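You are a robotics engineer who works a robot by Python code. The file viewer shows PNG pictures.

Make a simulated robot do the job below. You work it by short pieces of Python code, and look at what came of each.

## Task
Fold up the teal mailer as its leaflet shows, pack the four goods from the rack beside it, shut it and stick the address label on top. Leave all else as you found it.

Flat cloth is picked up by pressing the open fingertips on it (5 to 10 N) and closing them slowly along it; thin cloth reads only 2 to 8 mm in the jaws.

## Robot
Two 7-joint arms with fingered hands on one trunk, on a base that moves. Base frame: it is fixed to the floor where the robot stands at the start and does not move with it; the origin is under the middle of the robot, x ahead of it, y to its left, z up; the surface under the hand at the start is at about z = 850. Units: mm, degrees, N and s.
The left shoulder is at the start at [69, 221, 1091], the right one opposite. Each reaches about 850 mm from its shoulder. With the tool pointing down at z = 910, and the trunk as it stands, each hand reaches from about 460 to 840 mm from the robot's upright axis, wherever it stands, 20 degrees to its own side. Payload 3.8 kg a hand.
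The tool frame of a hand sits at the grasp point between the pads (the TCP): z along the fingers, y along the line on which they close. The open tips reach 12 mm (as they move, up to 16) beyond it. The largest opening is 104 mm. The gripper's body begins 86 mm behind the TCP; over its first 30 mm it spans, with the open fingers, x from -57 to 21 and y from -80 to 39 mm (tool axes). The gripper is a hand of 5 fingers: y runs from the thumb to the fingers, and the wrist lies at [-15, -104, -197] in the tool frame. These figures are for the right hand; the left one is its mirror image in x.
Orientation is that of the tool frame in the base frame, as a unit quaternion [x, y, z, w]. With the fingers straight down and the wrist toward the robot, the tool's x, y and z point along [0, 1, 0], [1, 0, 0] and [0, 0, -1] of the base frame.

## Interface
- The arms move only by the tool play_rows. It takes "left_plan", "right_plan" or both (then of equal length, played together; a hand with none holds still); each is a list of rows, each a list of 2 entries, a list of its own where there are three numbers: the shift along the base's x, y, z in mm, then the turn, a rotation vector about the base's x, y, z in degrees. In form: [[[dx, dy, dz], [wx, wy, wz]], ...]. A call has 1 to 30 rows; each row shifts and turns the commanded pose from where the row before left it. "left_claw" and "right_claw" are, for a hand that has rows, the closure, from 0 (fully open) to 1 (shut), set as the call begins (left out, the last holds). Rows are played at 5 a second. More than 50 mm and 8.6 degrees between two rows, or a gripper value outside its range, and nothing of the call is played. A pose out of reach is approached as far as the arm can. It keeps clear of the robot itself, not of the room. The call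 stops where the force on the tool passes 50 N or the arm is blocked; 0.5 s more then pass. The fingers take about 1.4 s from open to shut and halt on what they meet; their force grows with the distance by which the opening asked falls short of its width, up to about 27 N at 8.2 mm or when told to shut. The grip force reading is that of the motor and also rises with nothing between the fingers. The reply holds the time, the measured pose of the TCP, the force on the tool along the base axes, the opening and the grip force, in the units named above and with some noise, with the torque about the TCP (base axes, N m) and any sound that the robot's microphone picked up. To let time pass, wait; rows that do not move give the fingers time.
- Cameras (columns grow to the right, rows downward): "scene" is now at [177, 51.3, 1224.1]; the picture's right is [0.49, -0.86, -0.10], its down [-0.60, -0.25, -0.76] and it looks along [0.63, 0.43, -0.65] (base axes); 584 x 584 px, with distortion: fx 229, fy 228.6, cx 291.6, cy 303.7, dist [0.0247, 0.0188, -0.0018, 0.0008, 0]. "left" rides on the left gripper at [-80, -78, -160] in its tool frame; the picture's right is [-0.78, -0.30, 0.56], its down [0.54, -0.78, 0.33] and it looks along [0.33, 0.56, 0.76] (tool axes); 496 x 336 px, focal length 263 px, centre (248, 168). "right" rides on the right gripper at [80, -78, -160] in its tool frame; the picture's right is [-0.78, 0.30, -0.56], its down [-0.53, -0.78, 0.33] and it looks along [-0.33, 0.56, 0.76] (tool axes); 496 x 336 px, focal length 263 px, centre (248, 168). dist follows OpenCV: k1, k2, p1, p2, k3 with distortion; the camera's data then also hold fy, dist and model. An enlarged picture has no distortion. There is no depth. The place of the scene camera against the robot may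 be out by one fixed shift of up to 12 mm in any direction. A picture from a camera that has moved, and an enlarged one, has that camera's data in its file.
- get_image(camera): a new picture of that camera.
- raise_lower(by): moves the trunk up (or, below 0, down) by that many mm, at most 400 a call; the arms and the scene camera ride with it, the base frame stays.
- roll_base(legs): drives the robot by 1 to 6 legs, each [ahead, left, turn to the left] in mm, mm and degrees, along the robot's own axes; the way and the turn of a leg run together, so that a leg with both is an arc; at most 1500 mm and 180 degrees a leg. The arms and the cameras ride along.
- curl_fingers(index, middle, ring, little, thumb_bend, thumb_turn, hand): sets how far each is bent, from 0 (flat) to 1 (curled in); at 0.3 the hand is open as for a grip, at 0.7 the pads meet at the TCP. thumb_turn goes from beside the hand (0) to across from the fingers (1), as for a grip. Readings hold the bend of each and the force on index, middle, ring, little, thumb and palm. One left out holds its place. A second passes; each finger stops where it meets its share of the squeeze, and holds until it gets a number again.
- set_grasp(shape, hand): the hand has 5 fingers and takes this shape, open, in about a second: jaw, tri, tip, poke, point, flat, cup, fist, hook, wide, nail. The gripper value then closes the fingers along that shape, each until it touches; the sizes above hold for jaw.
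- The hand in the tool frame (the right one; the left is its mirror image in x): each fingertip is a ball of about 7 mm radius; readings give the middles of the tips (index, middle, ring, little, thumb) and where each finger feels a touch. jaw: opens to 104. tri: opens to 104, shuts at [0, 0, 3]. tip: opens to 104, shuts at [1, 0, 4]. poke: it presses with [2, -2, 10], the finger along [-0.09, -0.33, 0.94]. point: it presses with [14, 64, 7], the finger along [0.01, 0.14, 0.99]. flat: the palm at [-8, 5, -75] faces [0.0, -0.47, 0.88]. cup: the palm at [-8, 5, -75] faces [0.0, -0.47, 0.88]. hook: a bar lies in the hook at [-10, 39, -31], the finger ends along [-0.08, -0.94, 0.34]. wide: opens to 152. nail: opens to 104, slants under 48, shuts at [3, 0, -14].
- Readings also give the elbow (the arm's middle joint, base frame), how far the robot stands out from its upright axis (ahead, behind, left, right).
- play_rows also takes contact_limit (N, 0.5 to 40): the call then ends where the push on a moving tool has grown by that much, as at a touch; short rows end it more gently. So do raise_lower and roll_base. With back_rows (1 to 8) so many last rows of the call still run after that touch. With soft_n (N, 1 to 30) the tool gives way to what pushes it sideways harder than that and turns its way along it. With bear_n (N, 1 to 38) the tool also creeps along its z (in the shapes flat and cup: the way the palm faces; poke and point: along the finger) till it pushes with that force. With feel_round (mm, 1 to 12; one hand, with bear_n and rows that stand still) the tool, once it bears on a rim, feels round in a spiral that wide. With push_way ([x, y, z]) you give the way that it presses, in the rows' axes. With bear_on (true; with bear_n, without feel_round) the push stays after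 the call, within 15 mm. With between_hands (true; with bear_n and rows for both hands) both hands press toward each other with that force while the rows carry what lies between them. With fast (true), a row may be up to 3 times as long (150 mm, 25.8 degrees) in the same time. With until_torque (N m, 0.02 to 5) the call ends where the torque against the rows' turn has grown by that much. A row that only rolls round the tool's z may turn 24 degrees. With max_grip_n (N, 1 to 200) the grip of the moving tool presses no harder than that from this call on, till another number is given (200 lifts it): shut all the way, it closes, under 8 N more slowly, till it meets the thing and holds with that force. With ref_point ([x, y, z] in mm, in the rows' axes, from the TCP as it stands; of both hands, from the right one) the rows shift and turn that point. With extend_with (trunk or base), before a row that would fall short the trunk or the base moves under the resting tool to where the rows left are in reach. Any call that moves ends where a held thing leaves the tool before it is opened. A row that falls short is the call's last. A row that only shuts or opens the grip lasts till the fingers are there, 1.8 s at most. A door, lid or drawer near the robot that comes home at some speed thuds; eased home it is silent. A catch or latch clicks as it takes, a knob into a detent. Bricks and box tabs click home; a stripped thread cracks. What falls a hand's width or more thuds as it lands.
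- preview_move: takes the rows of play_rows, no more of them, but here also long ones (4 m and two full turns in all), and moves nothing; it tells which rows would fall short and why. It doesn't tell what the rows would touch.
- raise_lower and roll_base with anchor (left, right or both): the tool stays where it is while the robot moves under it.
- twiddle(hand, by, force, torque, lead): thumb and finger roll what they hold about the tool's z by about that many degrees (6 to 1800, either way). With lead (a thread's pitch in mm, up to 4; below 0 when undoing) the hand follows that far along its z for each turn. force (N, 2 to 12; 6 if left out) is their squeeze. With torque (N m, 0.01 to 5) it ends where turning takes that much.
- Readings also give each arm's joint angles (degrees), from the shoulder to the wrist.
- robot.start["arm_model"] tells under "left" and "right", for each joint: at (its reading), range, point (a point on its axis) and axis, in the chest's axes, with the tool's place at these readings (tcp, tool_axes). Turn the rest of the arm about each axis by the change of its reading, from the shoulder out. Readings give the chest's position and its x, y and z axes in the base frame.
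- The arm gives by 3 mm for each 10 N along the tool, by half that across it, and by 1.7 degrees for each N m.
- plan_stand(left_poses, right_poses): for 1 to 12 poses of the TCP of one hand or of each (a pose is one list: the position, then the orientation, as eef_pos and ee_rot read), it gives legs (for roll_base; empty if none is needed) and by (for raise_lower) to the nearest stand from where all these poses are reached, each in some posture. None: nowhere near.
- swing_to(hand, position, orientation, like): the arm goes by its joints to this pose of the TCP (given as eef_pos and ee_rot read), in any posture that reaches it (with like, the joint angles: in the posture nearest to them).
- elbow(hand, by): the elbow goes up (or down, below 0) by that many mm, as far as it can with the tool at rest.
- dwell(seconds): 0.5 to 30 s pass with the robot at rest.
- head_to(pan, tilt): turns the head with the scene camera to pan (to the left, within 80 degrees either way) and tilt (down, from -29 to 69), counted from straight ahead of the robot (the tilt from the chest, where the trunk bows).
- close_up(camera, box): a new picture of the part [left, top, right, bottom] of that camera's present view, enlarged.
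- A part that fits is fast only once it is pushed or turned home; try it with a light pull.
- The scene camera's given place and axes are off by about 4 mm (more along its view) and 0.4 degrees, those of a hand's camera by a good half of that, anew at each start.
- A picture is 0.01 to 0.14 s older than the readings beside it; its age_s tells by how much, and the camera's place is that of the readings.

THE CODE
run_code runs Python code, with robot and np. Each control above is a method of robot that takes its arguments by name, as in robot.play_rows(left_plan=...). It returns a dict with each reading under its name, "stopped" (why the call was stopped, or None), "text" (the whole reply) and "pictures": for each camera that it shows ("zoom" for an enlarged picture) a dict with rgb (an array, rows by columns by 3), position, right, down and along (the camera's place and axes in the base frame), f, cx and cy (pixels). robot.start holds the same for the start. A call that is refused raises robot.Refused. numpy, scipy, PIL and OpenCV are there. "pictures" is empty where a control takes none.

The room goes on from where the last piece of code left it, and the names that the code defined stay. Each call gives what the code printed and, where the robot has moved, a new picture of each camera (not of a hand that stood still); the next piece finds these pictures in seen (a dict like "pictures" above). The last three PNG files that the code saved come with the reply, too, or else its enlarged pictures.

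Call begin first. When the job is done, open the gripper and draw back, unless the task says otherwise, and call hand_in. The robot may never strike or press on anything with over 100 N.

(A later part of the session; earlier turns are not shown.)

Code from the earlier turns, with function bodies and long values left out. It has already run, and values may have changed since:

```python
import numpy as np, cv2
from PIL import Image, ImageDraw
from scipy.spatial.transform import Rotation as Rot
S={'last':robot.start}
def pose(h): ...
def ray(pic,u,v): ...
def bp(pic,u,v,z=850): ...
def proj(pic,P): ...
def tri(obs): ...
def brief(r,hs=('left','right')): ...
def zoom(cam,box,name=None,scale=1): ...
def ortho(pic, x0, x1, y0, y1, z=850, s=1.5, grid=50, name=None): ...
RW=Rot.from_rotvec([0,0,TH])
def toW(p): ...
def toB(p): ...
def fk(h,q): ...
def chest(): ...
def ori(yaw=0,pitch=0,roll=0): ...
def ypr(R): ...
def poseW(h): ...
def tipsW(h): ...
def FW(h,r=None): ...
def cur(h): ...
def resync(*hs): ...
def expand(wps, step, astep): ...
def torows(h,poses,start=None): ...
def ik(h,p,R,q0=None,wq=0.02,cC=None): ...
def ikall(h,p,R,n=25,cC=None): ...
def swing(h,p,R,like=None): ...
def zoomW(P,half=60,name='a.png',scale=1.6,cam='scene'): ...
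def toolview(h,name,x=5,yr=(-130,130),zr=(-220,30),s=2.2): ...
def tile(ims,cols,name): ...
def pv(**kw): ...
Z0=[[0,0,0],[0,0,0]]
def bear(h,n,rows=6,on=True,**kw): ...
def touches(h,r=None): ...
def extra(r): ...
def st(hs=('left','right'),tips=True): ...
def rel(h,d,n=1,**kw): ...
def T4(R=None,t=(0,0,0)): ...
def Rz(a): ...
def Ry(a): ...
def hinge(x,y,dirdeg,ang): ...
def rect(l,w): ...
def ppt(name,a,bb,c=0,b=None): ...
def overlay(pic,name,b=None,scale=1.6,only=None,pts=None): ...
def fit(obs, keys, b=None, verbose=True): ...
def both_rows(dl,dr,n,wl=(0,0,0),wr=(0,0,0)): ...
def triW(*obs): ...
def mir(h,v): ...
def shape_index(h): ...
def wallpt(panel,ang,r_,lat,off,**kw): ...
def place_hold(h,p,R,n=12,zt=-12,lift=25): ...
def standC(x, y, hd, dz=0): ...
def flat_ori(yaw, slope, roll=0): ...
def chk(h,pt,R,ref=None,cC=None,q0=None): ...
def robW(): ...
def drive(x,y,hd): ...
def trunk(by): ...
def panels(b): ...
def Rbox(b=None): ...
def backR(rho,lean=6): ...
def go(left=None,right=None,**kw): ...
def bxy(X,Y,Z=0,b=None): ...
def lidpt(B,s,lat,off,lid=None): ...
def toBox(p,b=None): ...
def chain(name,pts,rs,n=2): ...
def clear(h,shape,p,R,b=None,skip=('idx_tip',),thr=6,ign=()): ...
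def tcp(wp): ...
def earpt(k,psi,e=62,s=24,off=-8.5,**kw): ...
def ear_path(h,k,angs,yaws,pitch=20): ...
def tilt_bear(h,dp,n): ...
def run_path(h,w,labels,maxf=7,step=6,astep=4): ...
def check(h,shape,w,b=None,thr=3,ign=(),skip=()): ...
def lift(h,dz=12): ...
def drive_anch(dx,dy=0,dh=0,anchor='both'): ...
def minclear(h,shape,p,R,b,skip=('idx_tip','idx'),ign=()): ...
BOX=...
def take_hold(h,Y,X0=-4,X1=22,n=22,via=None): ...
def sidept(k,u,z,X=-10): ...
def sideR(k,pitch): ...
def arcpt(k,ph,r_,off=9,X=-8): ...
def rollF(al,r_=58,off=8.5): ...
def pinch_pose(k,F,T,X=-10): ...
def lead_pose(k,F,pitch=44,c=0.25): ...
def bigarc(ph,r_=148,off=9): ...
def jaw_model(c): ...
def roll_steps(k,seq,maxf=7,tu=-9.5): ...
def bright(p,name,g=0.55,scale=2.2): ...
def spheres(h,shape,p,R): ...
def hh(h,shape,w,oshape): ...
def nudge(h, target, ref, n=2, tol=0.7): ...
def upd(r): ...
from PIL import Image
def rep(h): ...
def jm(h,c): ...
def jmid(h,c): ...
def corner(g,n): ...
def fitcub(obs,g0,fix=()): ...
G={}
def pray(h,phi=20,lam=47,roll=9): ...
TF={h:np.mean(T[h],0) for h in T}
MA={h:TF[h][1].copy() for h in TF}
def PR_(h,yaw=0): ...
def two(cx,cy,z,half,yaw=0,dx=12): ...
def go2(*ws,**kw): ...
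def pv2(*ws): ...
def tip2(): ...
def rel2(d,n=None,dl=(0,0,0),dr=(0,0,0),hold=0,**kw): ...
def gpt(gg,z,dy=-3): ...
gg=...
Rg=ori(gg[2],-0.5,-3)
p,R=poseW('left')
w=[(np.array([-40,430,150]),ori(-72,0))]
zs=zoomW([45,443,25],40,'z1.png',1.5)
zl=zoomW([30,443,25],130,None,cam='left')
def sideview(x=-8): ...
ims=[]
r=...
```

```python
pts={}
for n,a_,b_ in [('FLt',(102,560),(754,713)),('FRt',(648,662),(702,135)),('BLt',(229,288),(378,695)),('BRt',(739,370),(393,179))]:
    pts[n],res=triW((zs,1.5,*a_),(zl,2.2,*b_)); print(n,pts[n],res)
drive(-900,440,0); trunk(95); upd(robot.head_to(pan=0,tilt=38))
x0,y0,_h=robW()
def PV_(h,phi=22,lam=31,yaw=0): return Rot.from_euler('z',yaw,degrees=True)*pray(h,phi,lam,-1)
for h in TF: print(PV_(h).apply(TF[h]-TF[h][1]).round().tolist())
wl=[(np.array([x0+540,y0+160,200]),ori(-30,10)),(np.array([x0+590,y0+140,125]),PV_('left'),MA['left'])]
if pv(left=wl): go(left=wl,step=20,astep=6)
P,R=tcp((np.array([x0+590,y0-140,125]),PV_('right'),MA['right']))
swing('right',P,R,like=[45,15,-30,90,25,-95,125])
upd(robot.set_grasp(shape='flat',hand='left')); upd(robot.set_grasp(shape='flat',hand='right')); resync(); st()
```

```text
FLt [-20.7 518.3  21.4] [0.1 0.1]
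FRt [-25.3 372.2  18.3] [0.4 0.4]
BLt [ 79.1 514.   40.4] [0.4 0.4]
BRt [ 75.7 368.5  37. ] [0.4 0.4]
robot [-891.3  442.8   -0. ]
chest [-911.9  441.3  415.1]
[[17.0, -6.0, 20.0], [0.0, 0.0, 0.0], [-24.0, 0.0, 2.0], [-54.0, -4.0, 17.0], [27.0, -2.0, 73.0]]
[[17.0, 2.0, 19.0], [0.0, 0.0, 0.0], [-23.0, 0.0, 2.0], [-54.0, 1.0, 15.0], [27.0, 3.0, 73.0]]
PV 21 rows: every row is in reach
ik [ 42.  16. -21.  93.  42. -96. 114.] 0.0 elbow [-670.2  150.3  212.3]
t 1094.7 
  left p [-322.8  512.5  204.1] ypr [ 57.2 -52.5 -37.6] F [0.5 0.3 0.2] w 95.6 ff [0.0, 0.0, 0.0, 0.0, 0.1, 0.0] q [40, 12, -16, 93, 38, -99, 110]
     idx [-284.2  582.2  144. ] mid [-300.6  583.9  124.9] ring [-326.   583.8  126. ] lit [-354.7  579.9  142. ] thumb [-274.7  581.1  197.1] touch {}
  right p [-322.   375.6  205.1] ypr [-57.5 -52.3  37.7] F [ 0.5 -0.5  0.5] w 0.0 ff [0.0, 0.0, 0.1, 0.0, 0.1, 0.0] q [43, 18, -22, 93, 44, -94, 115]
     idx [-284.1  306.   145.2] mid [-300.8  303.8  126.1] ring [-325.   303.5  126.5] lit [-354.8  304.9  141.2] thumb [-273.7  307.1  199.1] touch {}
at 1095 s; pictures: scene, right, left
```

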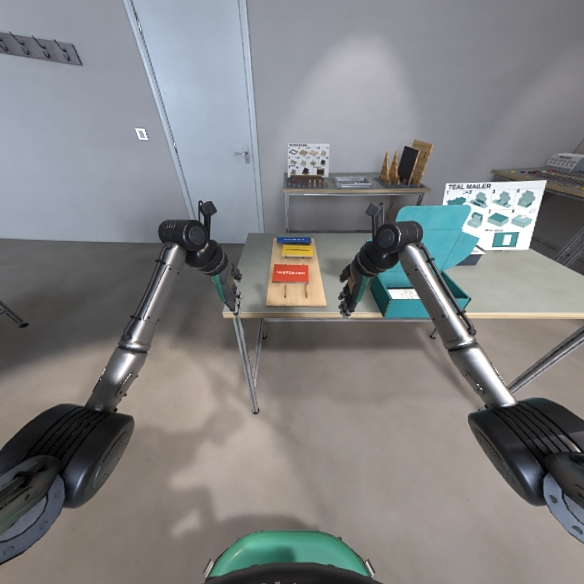

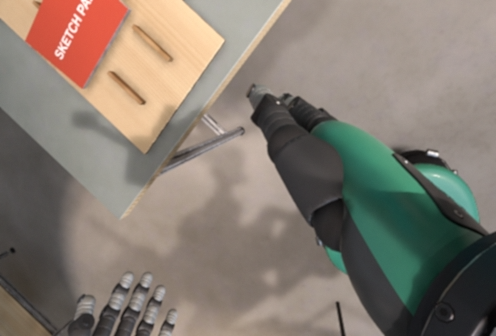

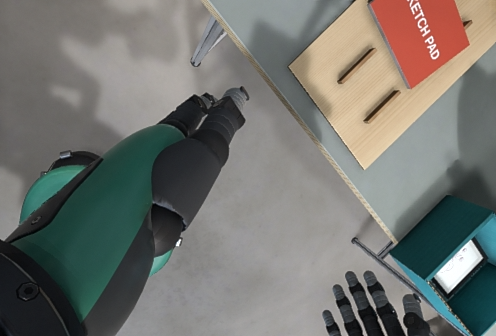

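```python
def twoV(cx,cy,z,half,yaw=0,dx=12,phi=22,lam=31):
    Rz_=Rot.from_euler('z',yaw,degrees=True)
    return {h:(np.array([cx,cy,z])+Rz_.apply([dx,sg*half,0]),PV_(h,phi,lam,yaw),MA[h]) for h,sg in(('left',1),('right',-1))}
x0,y0,_h=robW()
w=twoV(x0+590,443,110,100,-1.5,phi=31)
if pv2(w): go2(w,step=12)
drive(-610,443,0)
w1=twoV(31,443.3,60,94,-1.5,phi=31); w2=twoV(31,443.3,19,92,-1.5,phi=31)
if pv2(w1,w2):
    go2(w1,step=12); go2(w2,step=6,contact_limit=3,hold=2); tip2(); st()
    print(toW(S['last']['left_elbow']),toW(S['last']['right_elbow']))
    za=zoomW([27,443+74,22],70,None,cam='right'); zb=zoomW([27,443-74,22],70,None,cam='left')
    tile([bright(za,None,0.7,1.5),bright(zb,None,0.7,1.5)],2,'z2.png'); zoomW([27,443,30],45,'z1.png',1.5)
```

```text
PV 2 rows: every row is in reach
robot [-614.7  440.3   -0. ]
PV 3 rows: every row is in reach
   left mid [ 44.9 535.3  18.2] F [ 0.2 -0.   0.1] [0.1, 0.1, 0.0, 0.1, 0.0, 0.0] {}
   right mid [ 42.8 353.   18.8] F [-0.6  0.2 -0.4] [0.0, 0.0, 0.0, 0.0, 0.0, 0.0] {}
t 1103.1 
  left p [  9.9 465.   93.3] ypr [ 47.5 -46.8 -48.6] F [ 0.2 -0.   0.1] w 95.6 ff [0.1, 0.1, 0.0, 0.1, 0.0, 0.0] q [40, 12, -31, 74, 37, -67, 106]
     idx [ 59.1 533.9  40.4] mid [ 46. 536.  19.] ring [ 20.8 536.4  16. ] lit [ -9.2 533.9  26.8] thumb [ 60.1 532.5  94.4] touch {}
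  right p [ 10.9 425.4  93.6] ypr [-50.3 -46.9  48.9] F [-0.6  0.2 -0.4] w 0.0 ff [0.0, 0.0, 0.0, 0.0, 0.0, 0.0] q [41, 14, -34, 76, 36, -66, 113]
     idx [ 56.1 354.8  40.4] mid [ 42.6 352.8  18.9] ring [ 18.6 353.1  15.5] lit [-13.1 355.3  25.3] thumb [ 58.  355.8  95.2] touch {}
[-394.2  709.5  205.5] [-396.2  169.2  207.3]
at 1103 s; pictures: scene, right, left, z2.png, z1.png
```

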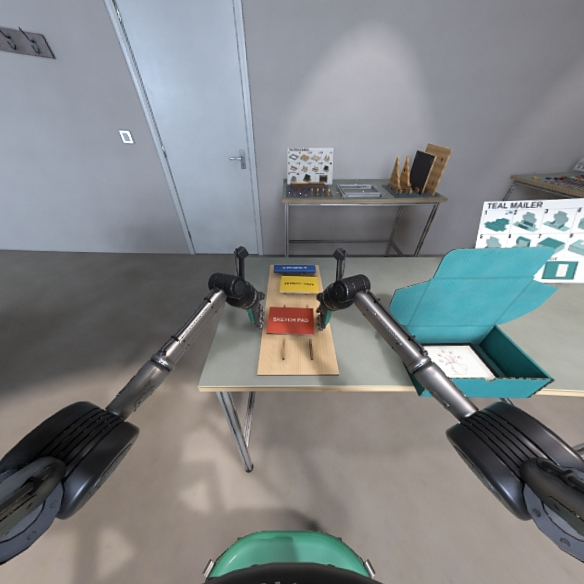

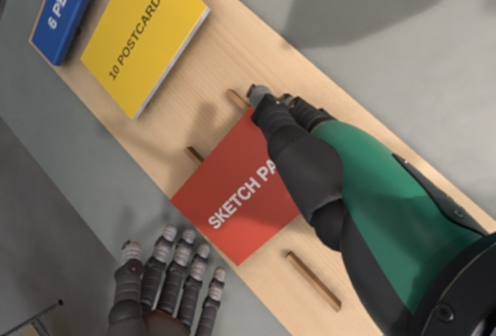

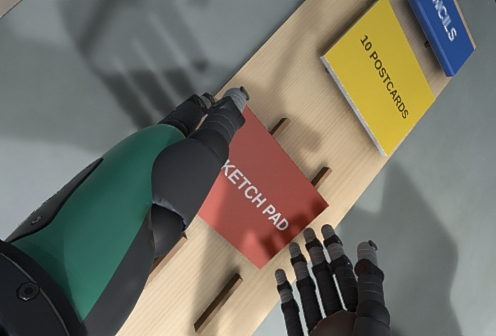

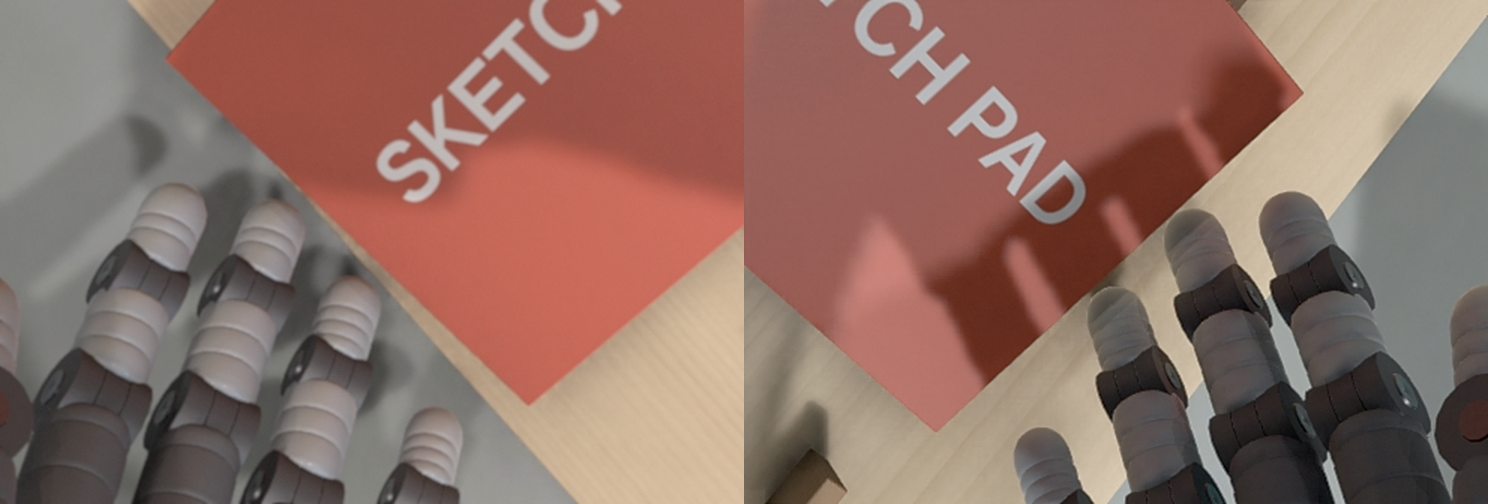

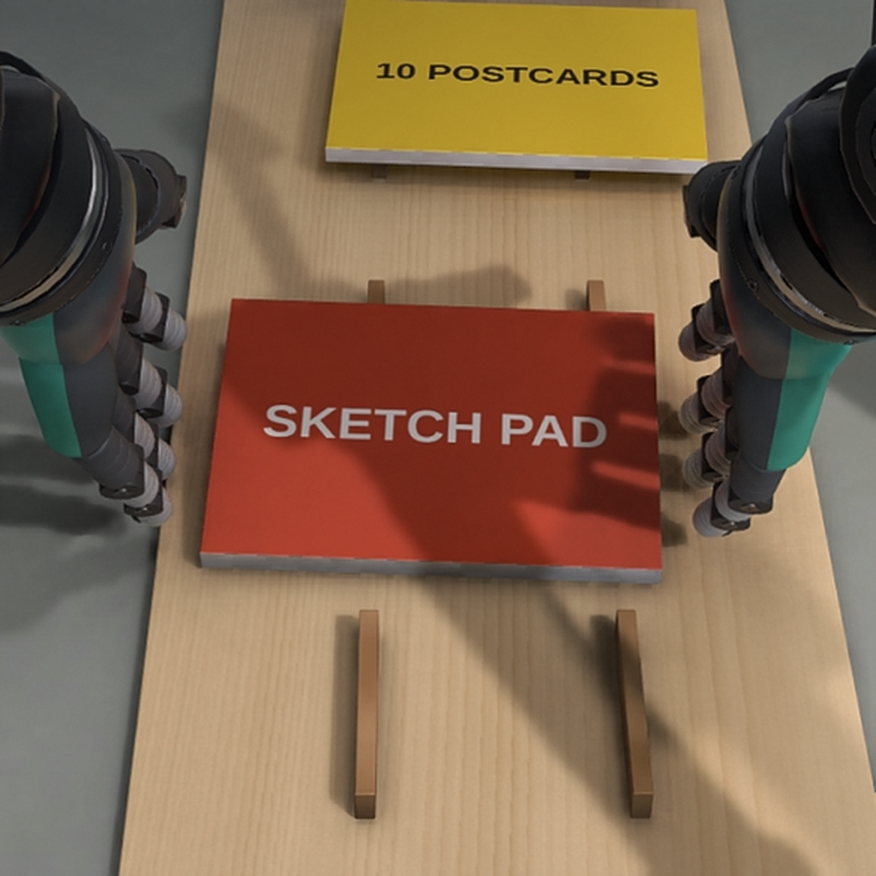

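```python
def squeeze(d,n=None,**kw): return rel2((0,0,0),n=n or max(1,int(abs(d)/2)),dl=(0,-d,0),dr=(0,d,0),hold=2,**kw)
rel2((0,0,-1.5),n=1); squeeze(10); tip2()
for i in range(7):
    f=(FW('left')[1]-FW('right')[1])/2
    if f>5.5: break
    squeeze(2); print(i); tip2()
rel2((0,0,12),n=6,hold=3); tip2()
zoomW([27,443,40],45,'z1.png',1.5)
```

```text
left mid [ 45.6 524.1  15.9] F [-0.2  0.2  0.8] [0.1, 0.1, 0.1, 0.1, 0.0, 0.0] {}
   right mid [ 43.  363.2  17.7] F [-0.3 -0.4 -0.1] [0.0, 0.2, 0.1, 0.0, 0.0, 0.1] {}
0
   left mid [ 44.4 523.   17.3] F [0.1 1.1 0.2] [0.0, 0.3, 0.3, 0.0, 0.0, 0.1] {'ring': [21.1, 518.8, 15.0]}
   right mid [ 44.4 363.5  16.7] F [ 0.1 -1.1  0.9] [0.0, 0.4, 0.3, 0.1, 0.1, 0.0] {'mid': [44.9, 369.9, 16.7], 'ring': [20.6, 370.2, 13.6]}
1
   left mid [ 46.  520.9  16.9] F [-0.   2.5 -0.2] [0.0, 1.3, 0.8, 0.0, 0.0, 0.1] {'mid': [46.1, 516.9, 18.4], 'ring': [22.6, 518.9, 14.2]}
   right mid [ 43.1 365.2  17.1] F [ 0.3 -2.6 -0.2] [0.0, 0.9, 1.3, 0.1, 0.1, 0.0] {'mid': [43.9, 371.2, 17.7], 'ring': [18.4, 371.6, 14.5]}
2
   left mid [ 46.6 521.5  17.4] F [-0.1  5.  -0.2] [0.0, 2.6, 1.8, 0.0, 0.0, 0.0] {'mid': [47.4, 518.1, 19.4], 'ring': [22.9, 518.0, 16.5]}
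   right mid [ 42.5 365.7  19.1] F [-0.6 -5.2  0.1] [0.0, 2.2, 2.3, 0.0, 0.1, 0.0] {'mid': [42.0, 370.4, 20.4], 'ring': [19.7, 370.7, 16.3]}
3
   left mid [ 45.7 522.   16.3] F [-0.4  5.8 -0.7] [0.0, 3.0, 2.7, 0.0, 0.1, 0.1] {'mid': [46.2, 518.1, 17.1], 'ring': [22.9, 519.6, 15.0]}
   right mid [ 41.7 365.5  16.8] F [-0.5 -6.3  0.7] [0.0, 2.5, 3.6, 0.1, 0.0, 0.0] {'mid': [41.1, 370.1, 18.0], 'ring': [18.2, 369.3, 13.6]}
   left mid [ 45.5 522.2  28.4] F [ 0.8  6.8 -0.6] [0.0, 3.2, 3.2, 0.1, 0.1, 0.0] {'mid': [45.6, 516.2, 31.8], 'ring': [21.3, 516.4, 26.3]}
   right mid [ 43.7 364.6  30. ] F [-0.5 -6.4 -0.3] [0.0, 2.7, 4.1, 0.0, 0.0, 0.0] {'mid': [43.0, 368.4, 31.6], 'ring': [19.7, 368.1, 27.3]}
at 1111 s; pictures: scene, right, left, z1.png
```

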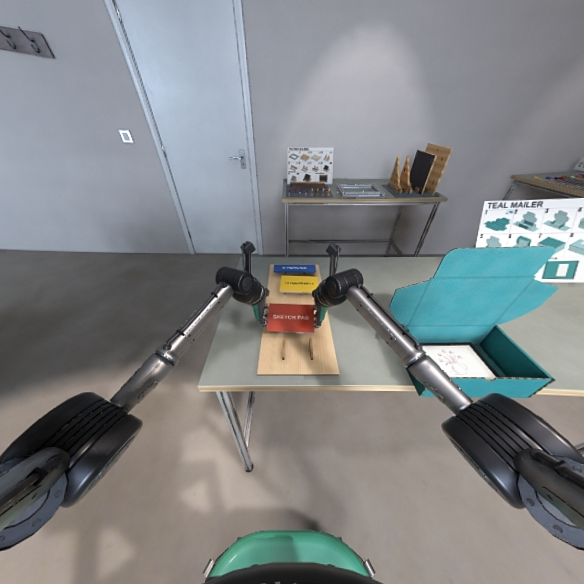

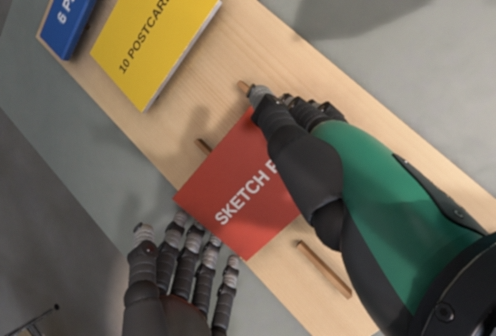

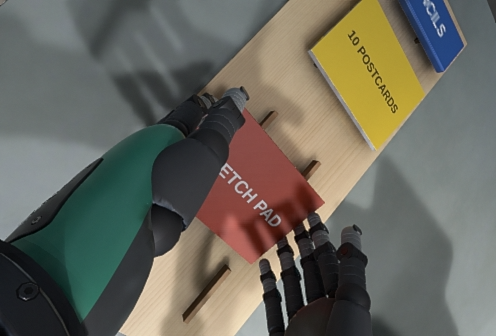

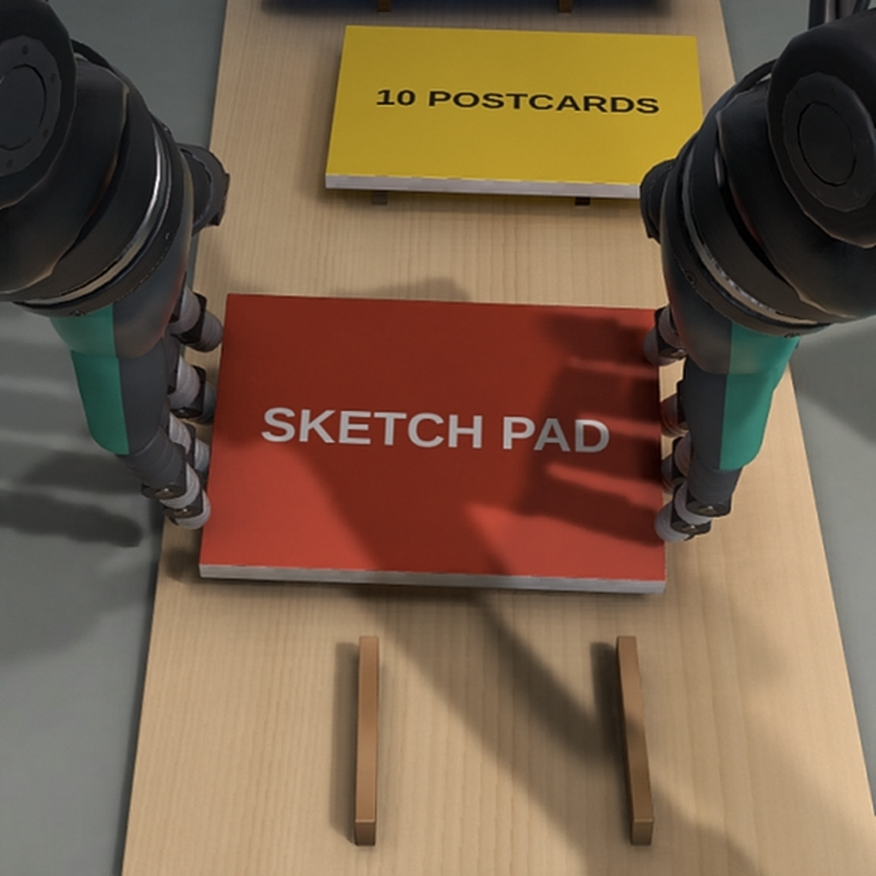

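```python
def rigid2(rv,center,shift=(0,0,0),n=6,hold=1,**kw):
    plans={}
    for h in('left','right'):
        p,R=poseW(h); rows=[]; prev=p
        for k in range(1,n+1):
            q=np.array(center)+Rot.from_rotvec(np.radians(rv)*k/n).apply(p-center)+np.array(shift)*k/n
            rows.append([RW.apply(q-prev).tolist(),RW.apply(np.array(rv,float)/n).tolist()]); prev=q
        plans[h+'_plan']=rows+[Z0]*hold
    r=upd(robot.play_rows(**plans,**kw)); resync(); extra(r); return r
def mid2(): return np.mean([poseW(h)[0]+poseW(h)[1].apply(MA[h]) for h in('left','right')],0)
def held(): return min(FW('left')[1],-FW('right')[1])>3.5
rel2((0,0,25),n=5)
rigid2((0,10.7,2.0),mid2()+[-16,0,0],(-25,0,30),n=10); tip2()
if held():
    rel2((-15,0,112-mid2()[2]),n=6,hold=1); tip2()
    x0,y0,_h=robW(); m=mid2()
    r=upd(robot.roll_base(legs=[[float(-125-m[0]),0,0]])); extra(r)
    if held():
        r=upd(robot.roll_base(legs=[[0,float(0-m[1]),0]])); extra(r); tip2(); print(robW())
        z1=zoomW([-125,0,70],65,'z1.png',1.6)
```

```text
left mid [ 18.3 522.3  81.6] F [ 0.5  7.7 -0.3] [0.0, 3.2, 4.1, 0.0, 0.0, 0.0] {'mid': [19.1, 518.6, 85.4], 'ring': [-5.6, 517.9, 84.4]}
   right mid [ 19.6 365.   82.1] F [ 0.9 -8.2 -1. ] [0.0, 3.4, 4.0, 0.0, 0.0, 0.0] {'mid': [19.8, 370.1, 82.3], 'ring': [-3.5, 369.9, 84.4]}
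   left mid [  4.3 521.7 111.1] F [-0.7  7.3 -0.2] [0.0, 2.9, 4.3, 0.1, 0.0, 0.0] {'mid': [4.1, 516.6, 115.4], 'ring': [-19.5, 517.1, 113.1]}
   right mid [  3.9 365.2 110.6] F [-0.4 -6.5 -0.5] [0.0, 3.2, 3.9, 0.0, 0.1, 0.0] {'mid': [4.8, 368.7, 110.7], 'ring': [-19.0, 369.7, 114.0]}
   left mid [-125.9   74.6  110.9] F [-0.   7.5 -0.8] [0.8, 2.8, 3.6, 0.1, 0.1, 0.1] {'idx': [-106.8, 71.7, 125.5], 'mid': [-124.7, 71.5, 114.2], 'ring': [-149.0, 72.3, 112.4]}
   right mid [-124.7  -82.   111. ] F [-0.1 -8.2 -0.5] [0.1, 4.0, 3.4, 0.0, 0.0, 0.0] {'mid': [-124.2, -76.3, 111.8], 'ring': [-148.7, -76.9, 113.9]}
(np.float64(-742.1357945258687), np.float64(-5.343897421941539), np.float64(-0.01566055115777587))
at 1137 s; pictures: scene, right, left, z1.png
```

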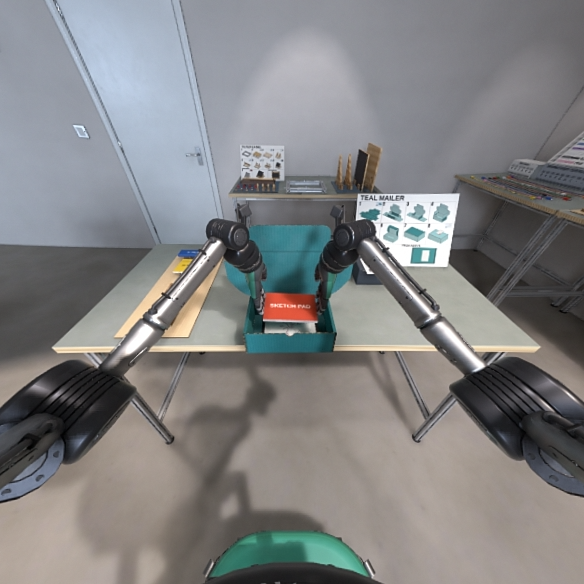

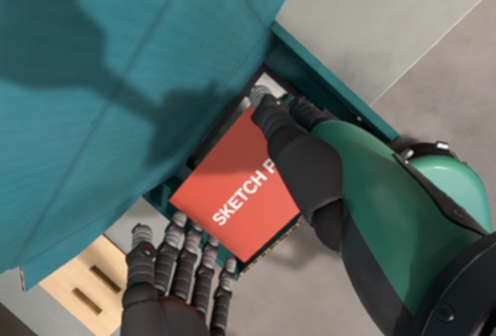

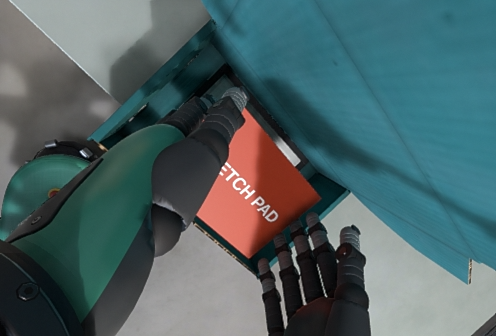

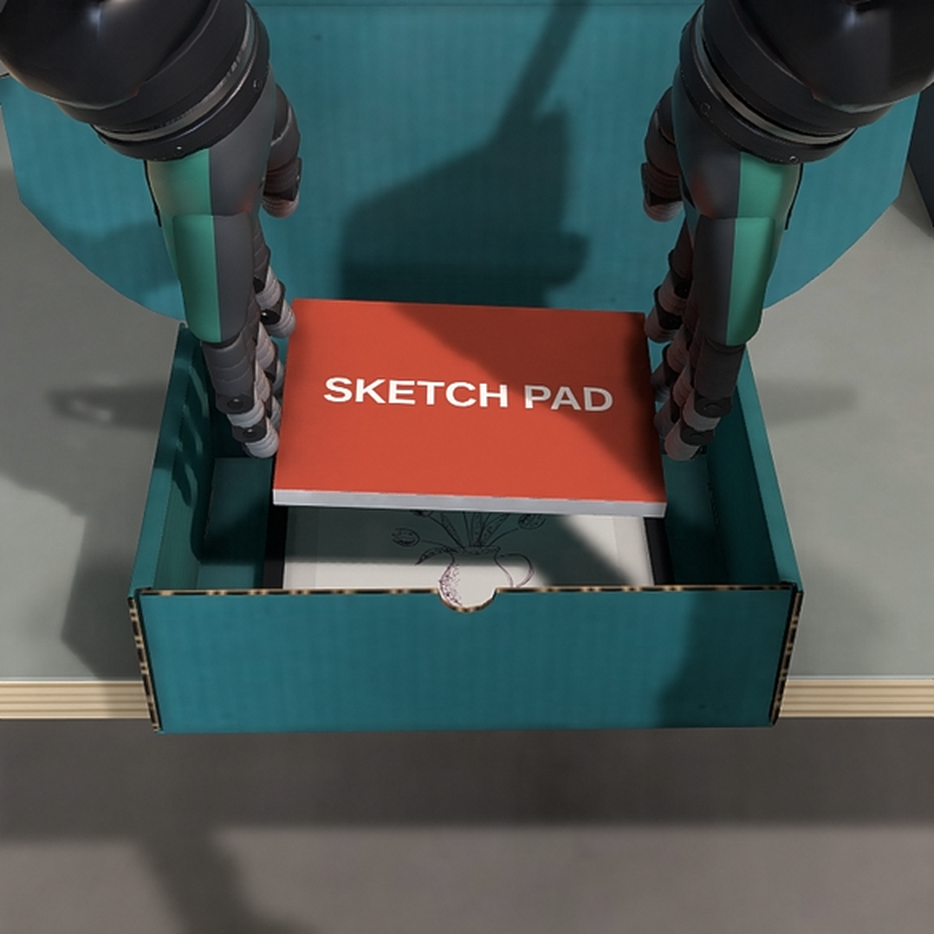

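```python
rel2((29,2,0),n=5); rel2((0,0,-50),n=8); tip2()
if held():
    rel2((0,0,-32),n=7,contact_limit=4); tip2()
    r=rel2((0,0,-14),n=12,contact_limit=2.5); tip2()
    squeeze(-8,n=6); tip2(); squeeze(-7,n=4); tip2()
    rel2((0,0,20),n=4); rel2((-15,0,85),n=10)
    z1=zoomW([-125,0,50],62,'z1.png',1.6)
```

```text
left mid [-97.1  77.8  60.8] F [-0.8  6.7 -0.8] [0.4, 2.2, 4.8, 0.1, 0.1, 0.0] {'idx': [-79.9, 73.8, 74.9], 'mid': [-97.5, 73.5, 64.9], 'ring': [-120.2, 72.4, 63.3]}
   right mid [-96.5 -79.2  60.1] F [ 1.4 -8.8 -0.4] [0.0, 3.5, 3.6, 0.0, 0.0, 0.0] {'mid': [-96.6, -73.6, 60.7], 'ring': [-120.3, -73.4, 62.8]}
   left mid [-97.1  77.4  28.2] F [-0.4  6.7 -0.5] [0.4, 2.9, 4.4, 0.0, 0.0, 0.0] {'idx': [-78.1, 72.6, 43.3], 'mid': [-96.9, 73.7, 32.1], 'ring': [-120.3, 72.4, 31.0]}
   right mid [-95.  -79.6  28.8] F [ 0.4 -7.7 -0.6] [0.0, 3.5, 4.1, 0.0, 0.0, 0.1] {'mid': [-94.1, -73.8, 29.9], 'ring': [-119.1, -74.6, 31.1]}
   > stopped in row 9 (left hand): the force on the tool changed by as much as was asked; the commanded pose now lies on the row's line, as far along as the tool got
   left mid [-97.2  80.2  21.8] F [-0.   2.7 -1. ] [0.0, 1.2, 2.2, 0.0, 0.0, 0.0] {'mid': [-96.6, 71.6, 24.9], 'ring': [-120.3, 71.5, 23.3]}
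   right mid [-97.4 -83.4  21.8] F [ 0.3 -3.1  0. ] [0.1, 0.4, 2.5, 0.1, 0.1, 0.1] {'mid': [-96.8, -77.1, 24.1], 'ring': [-121.3, -75.8, 23.3]}
   left mid [-96.5  87.2  22. ] F [0.9 0.5 0. ] [0.0, 0.0, 0.0, 0.0, 0.0, 0.1] {}
   right mid [-96.3 -88.8  22. ] F [0.6 0.2 0.7] [0.0, 0.0, 0.0, 0.0, 0.0, 0.0] {}
   left mid [-98.   92.   21.9] F [0.4 0.4 0.3] [0.1, 0.0, 0.1, 0.0, 0.0, 0.0] {}
   right mid [-95.9 -95.9  21.3] F [ 0.1 -0.1  0.7] [0.1, 0.0, 0.0, 0.0, 0.0, 0.0] {}
at 1152 s; pictures: scene, right, left, z1.png
```

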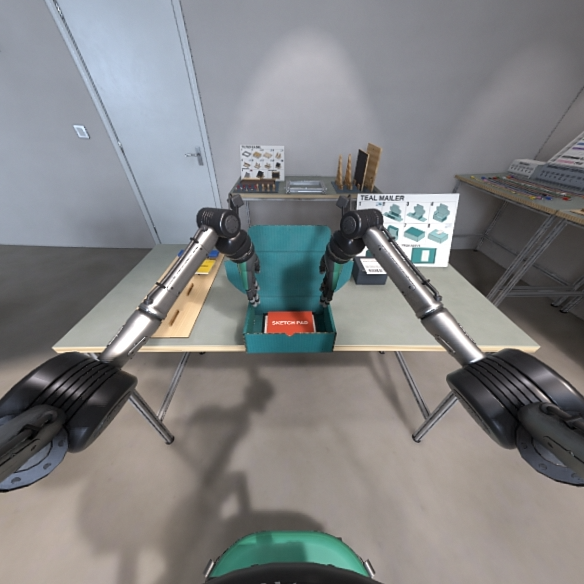

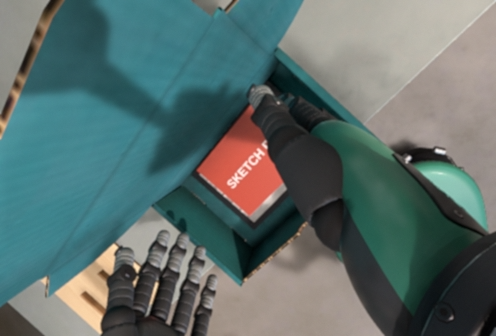

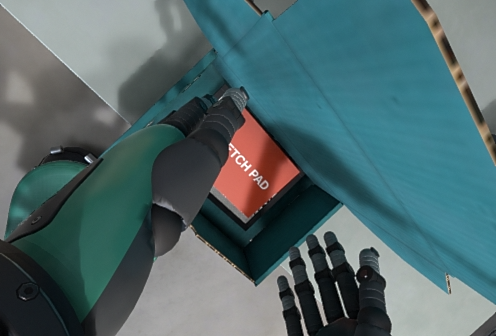

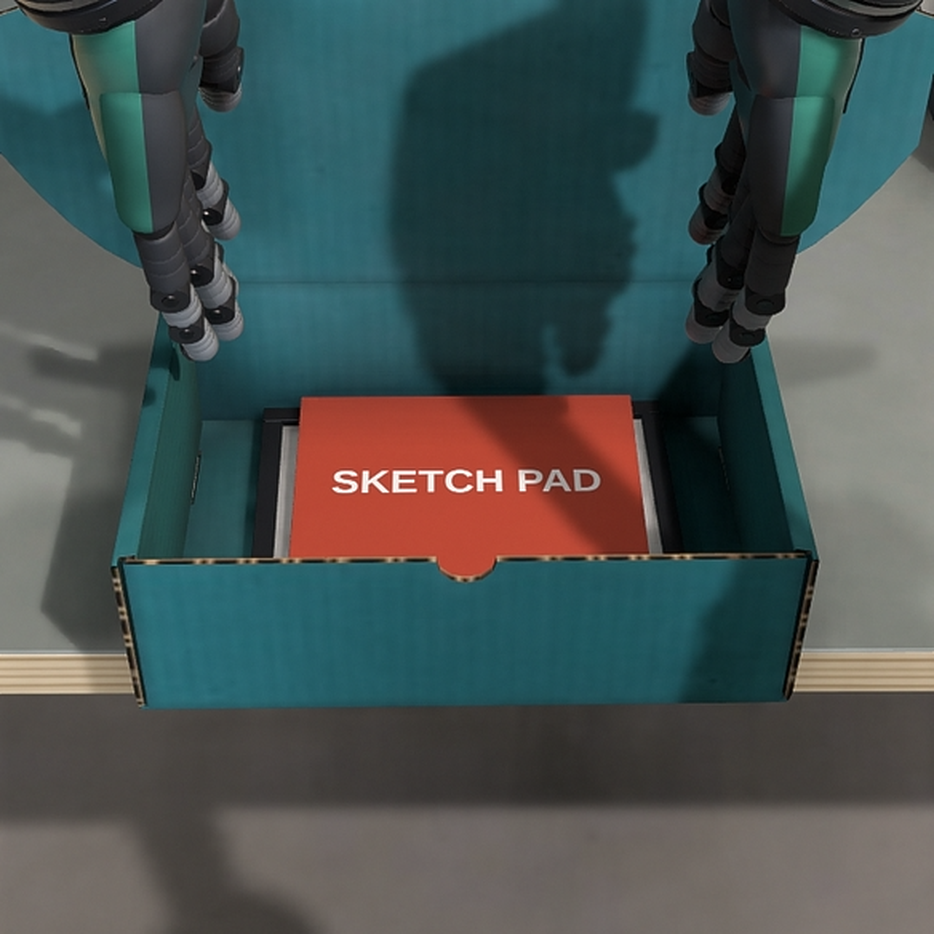

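```python
def armclear(h,p,R,cC=None,q0=None):
    q,e,P=ik(h,p,R,q0 if q0 is not None else [55,10,-30,60,30,-70,115],cC=cC)
    sp=[('ua',c,60) for c in np.linspace(P[1],P[3],5)]+[('fa',c,r_) for c,r_ in zip(np.linspace(P[3],P[5],8),(65,55,45,40,35,35,40,50))]
    sp=[(n,tuple(c),r_) for n,c,r_ in sp]
    o=clear('right',sp,np.zeros(3),Rot.identity(),skip=(),thr=60)
    return np.round(q).astype(int).tolist(),round(e),P[3].round().tolist(),o
BOX.update(x=-124.5,y=0,th=0.5)
gp=G['pc']
for (x,y,dz) in [(-500,420,100),(-480,420,100),(-500,420,40),(-520,420,40),(-500,450,40),(-540,430,0)]:
    cC=standC(x,y,0,dz); print(x,y,dz)
    for z in (20,100):
        w=twoV(gp[0],gp[1],z,90,gp[2],phi=23)
        for h in('left','right'): print('   ',z,h,armclear(h,*tcp(w[h]),cC=cC))
```

```text
-500 420 100
    20 left ([75, -3, -24, 26, 41, -69, 93], 0, [-181.0, 614.0, 273.0], [])
    20 right ([69, 1, -26, 38, 39, -72, 101], 0, [-189.0, 207.0, 244.0], ['fa-DL:30'])
    100 left ([80, -2, -24, 31, 41, -78, 97], 0, [-175.0, 619.0, 297.0], [])
    100 right ([75, 1, -25, 42, 40, -80, 104], 0, [-180.0, 204.0, 273.0], [])
-480 420 100
    20 left ([67, 1, -27, 43, 41, -75, 99], 0, [-174.0, 635.0, 232.0], [])
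    20 right ([63, 4, -27, 51, 39, -76, 105], 0, [-181.0, 191.0, 215.0], ['fa-DL:12'])
    100 left ([73, 2, -26, 46, 42, -83, 102], 0, [-163.0, 637.0, 261.0], [])
    100 right ([70, 4, -26, 53, 40, -84, 108], 0, [-168.0, 190.0, 246.0], ['fa-DL:38'])
-500 420 40
    20 left ([75, 2, -26, 47, 41, -82, 102], 0, [-165.0, 637.0, 190.0], [])
    20 right ([72, 4, -26, 53, 40, -83, 108], 0, [-171.0, 190.0, 175.0], ['fa-F:54', 'fa-FL:52', 'fa-L:46', 'fa-L1:45', 'fa-L2:50', 'fa-DL:3'])
    100 left ([84, 1, -24, 44, 42, -88, 103], 0, [-154.0, 633.0, 233.0], [])
    100 right ([81, 3, -25, 52, 41, -90, 109], 0, [-158.0, 195.0, 217.0], ['fa-DL:19'])
-520 420 40
    20 left ([83, -2, -24, 32, 41, -77, 97], 0, [-177.0, 620.0, 225.0], [])
    20 right ([78, 1, -25, 42, 39, -79, 104], 0, [-182.0, 204.0, 201.0], ['fa-DL:15'])
    100 left ([92, -3, -23, 28, 41, -82, 98], 0, [-171.0, 615.0, 273.0], [])
    100 right ([86, 1, -24, 39, 40, -85, 105], 0, [-173.0, 208.0, 245.0], ['fa-DL:44'])
-500 450 40
    20 left ([77, -2, -27, 43, 40, -80, 103], 0, [-164.0, 649.0, 198.0], [])
    20 right ([71, 7, -25, 55, 41, -84, 106], 0, [-173.0, 204.0, 171.0], ['fa-F:59', 'fa-FL:57', 'fa-L:51', 'fa-L1:51', 'fa-L2:56', 'fa-DL:10'])
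    100 left ([86, -3, -25, 41, 41, -86, 105], 0, [-154.0, 644.0, 242.0], [])
    100 right ([80, 6, -24, 53, 42, -91, 107], 0, [-159.0, 208.0, 213.0], ['fa-DL:23'])
-540 430 0
    20 left ([95, -6, -23, 19, 41, -76, 95], 0, [-179.0, 612.0, 234.0], [])
    20 right ([86, 1, -24, 38, 40, -82, 102], 0, [-181.0, 215.0, 189.0], ['fa-DL:18'])
    100 left ([106, -7, -21, 11, 41, -79, 94], 6, [-185.0, 604.0, 291.0], [])
    100 right ([98, -1, -23, 29, 40, -86, 102], 0, [-177.0, 225.0, 248.0], ['fa-DL:53'])
at 1152 s; pictures: none, as the robot has not moved
```

```python
drive(-830,0,0); drive(-830,432,0)
rel2((0,0,40),n=4); trunk(-50)
x0,y0,_h=robW()
w=twoV(x0+gp[0]+505,gp[1],105,95,gp[2],phi=23)
if pv2(w):
    go2(w,step=15); print(toW(S['last']['left_elbow']),toW(S['last']['right_elbow'])); st()
    drive(-560,432,0); print(toW(S['last']['right_elbow']))
    upd(robot.head_to(pan=-12,tilt=34))
```

```text
robot [-830.     2.3   -0. ]
robot [-832.8  436.5   -0.2]
chest [-837.4  434.3  364.7]
PV 3 rows: every row is in reach
[-509.6  618.6  333.6] [-514.4  209.6  296.4]
t 1161.6 
  left p [-103.5  435.   182. ] ypr [ 54.1 -51.8 -39.2] F [-0.2  0.3  0. ] w 0.0 ff [0.0, 0.1, 0.1, 0.0, 0.0, 0.0] q [84, -4, -26, 21, 43, -73, 94]
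     idx [-61.8 503.9 123.4] mid [-77.9 505.3 103.9] ring [-102.1  507.   103.3] lit [-132.7  507.7  118.8] thumb [-53.  502.  176.1] touch {}
  right p [-106.8  386.6  183. ] ypr [-58.6 -51.8  39.2] F [0.2 0.3 0.5] w 0.0 ff [0.0, 0.0, 0.0, 0.0, 0.0, 0.1] q [76, 3, -27, 39, 43, -78, 102]
     idx [-70.5 315.6 123.8] mid [-86.2 314.4 105.6] ring [-110.3  321.1  106.3] lit [-141.2  317.3  118.5] thumb [-61.2 316.3 177.9] touch {}
robot [-561.2  429.6   -0.3]
[-242.9  205.2  290.2]
at 1166 s; pictures: scene, right, left
```

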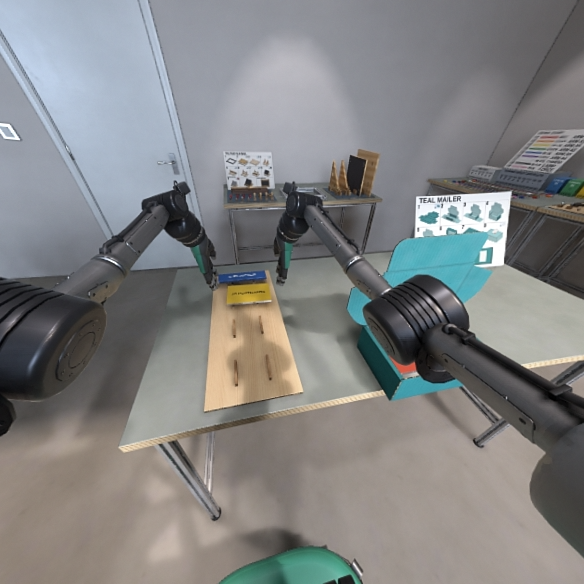

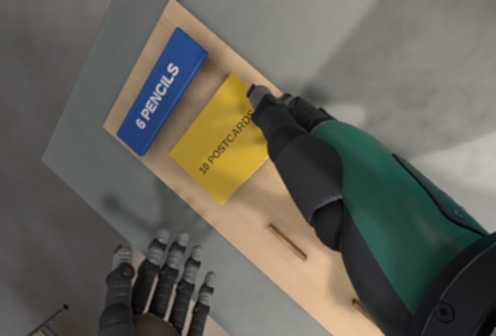

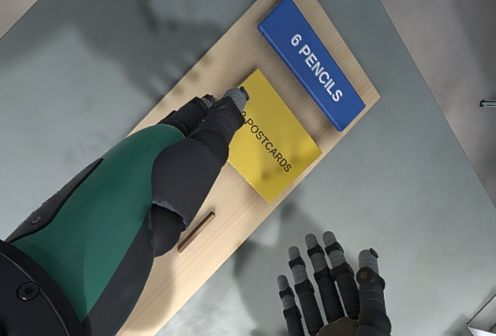

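```python
drive(-503,430,0)
za=zoomW([280,420,28],125,None,cam='left'); zb=zoomW([280,420,28],125,None,cam='right')
bright(za,'z1.png',0.9,2.2); bright(zb,'z2.png',0.9,2.2)
```

```text
robot [-502.7  430.1   -0.3]
at 1168 s; pictures: scene, right, left, z1.png, z2.png
```

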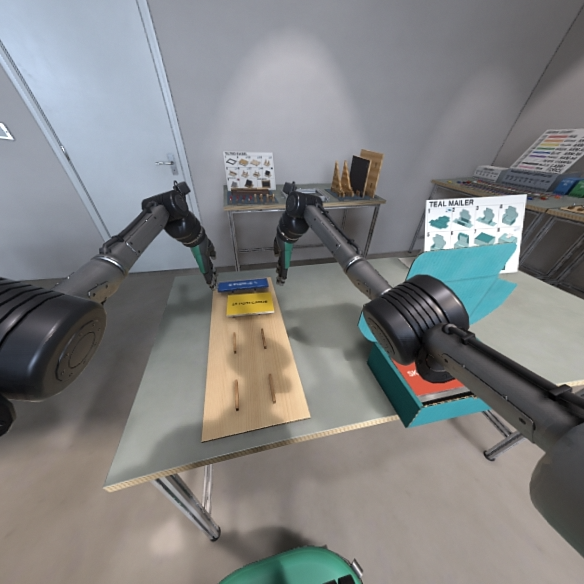

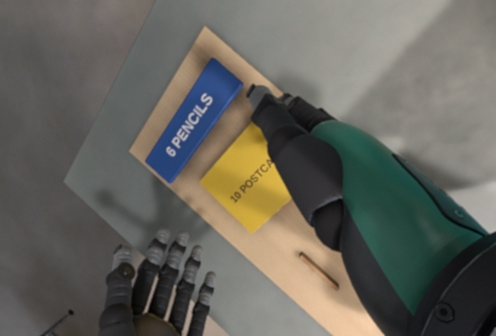

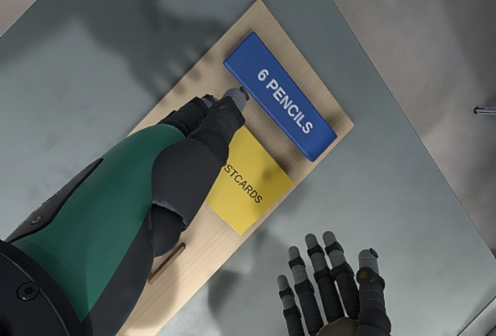

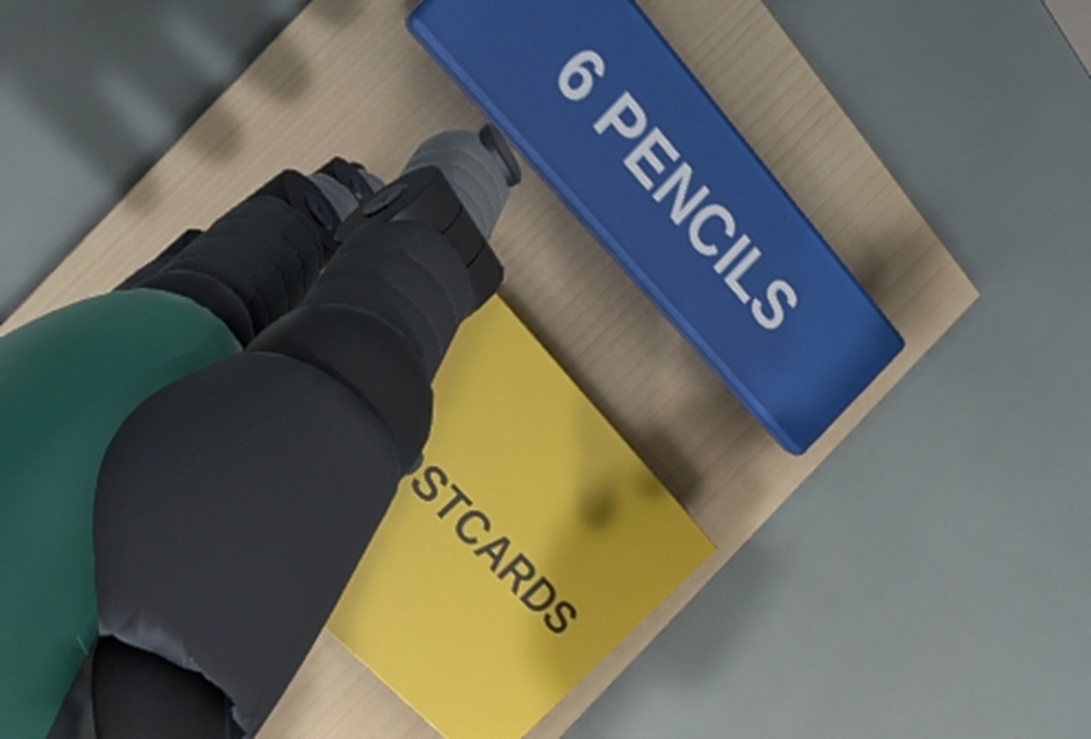

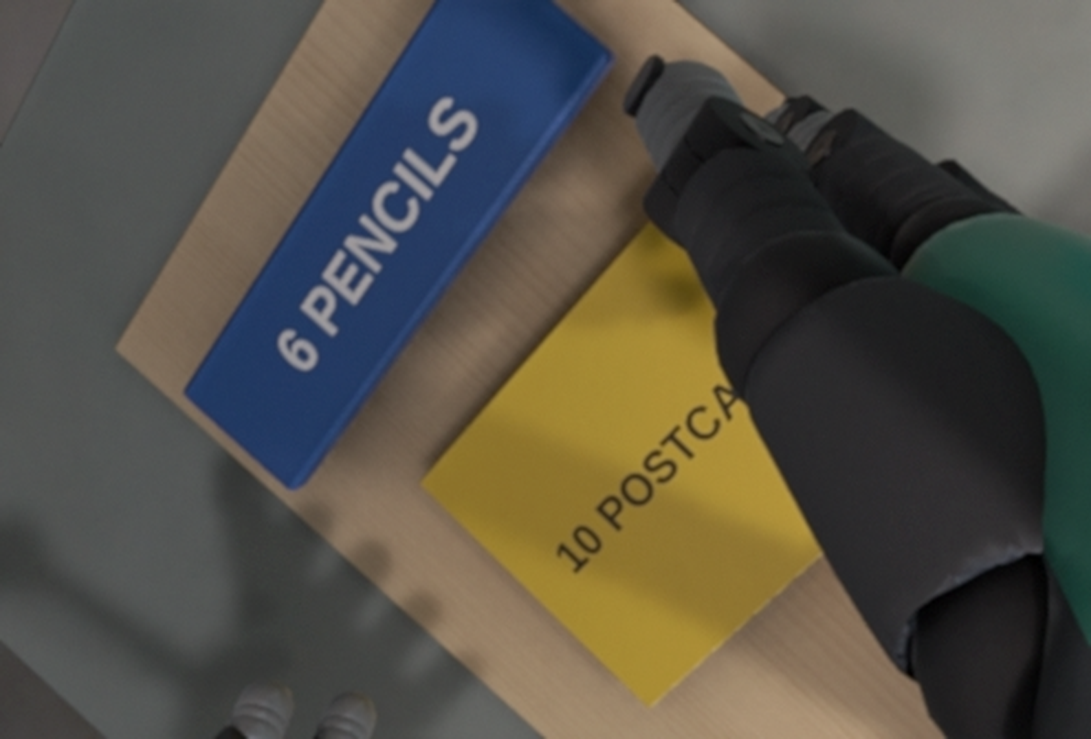

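```python
gp=fitcub([(za,2.2,dict(BRt=(717,547))),(zb,2.2,dict(BLt=(422,483),FLt=(651,707)))],G['pc'],fix=(3,4,5,6))
gt=fitcub([(za,2.2,dict(BRt=(906,345),FRt=(795,452),FLt=(406,20))),(zb,2.2,dict(BLt=(184,393),FLt=(288,487),FRt=(612,55)))],[343,428,0,52,178,20.3,30],fix=(5,))
G['pc']=gp; G['pen']=gt
resync()
w1=twoV(gp[0],gp[1],60,93,gp[2],phi=24); w2=twoV(gp[0],gp[1],20,91,gp[2],phi=24)
if pv2(w1,w2):
    go2(w1,step=10); print(toW(S['last']['right_elbow'])); go2(w2,step=6,contact_limit=3,hold=2); print(toW(S['last']['right_elbow']))
    for h in('left','right'): print(nudge(h,w2[h][0]+[0,0,-2],MA[h]))
    st()
    zoomW([234,411,30],36,'z1.png',1.5)
```

```text
cx,cy,th,w,l,z0,z1 [232.4 408.4  -2.  102.7 147.4  20.7  28.1] rms 5.0
cx,cy,th,w,l,z0,z1 [346.2 426.6   0.3  50.2 180.6  20.3  24.2] rms 3.3
PV 2 rows: every row is in reach
[-194.1  204.7  261.5]
[-197.6  209.9  255.9]
[248.1 499.7  18.3]
[241.2 317.7  20. ]
t 1174.2 
  left p [221.7 429.5  97.4] ypr [ 53.2 -51.2 -40.7] F [0.1 0.6 0.6] w 0.0 ff [0.0, 0.1, 0.1, 0.1, 0.0, 0.0] q [80, -3, -46, 16, 62, -61, 92]
     idx [264.3 498.6  39.5] mid [248.6 499.8  19.7] ring [224.3 501.5  18.7] lit [193.4 502.   33.6] thumb [272.  496.7  92.4] touch {}
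  right p [219.4 389.9  98.5] ypr [-57.1 -51.2  41. ] F [ 0.3 -0.7  0.1] w 0.0 ff [0.1, 0.0, 0.0, 0.1, 0.0, 0.0] q [68, 2, -27, 36, 42, -68, 98]
     idx [257.  319.1  39.9] mid [241.7 317.9  21.3] ring [217.6 324.6  21.6] lit [186.5 320.7  33. ] thumb [265.2 319.6  94.2] touch {}
at 1174 s; pictures: scene, right, left, z1.png
```

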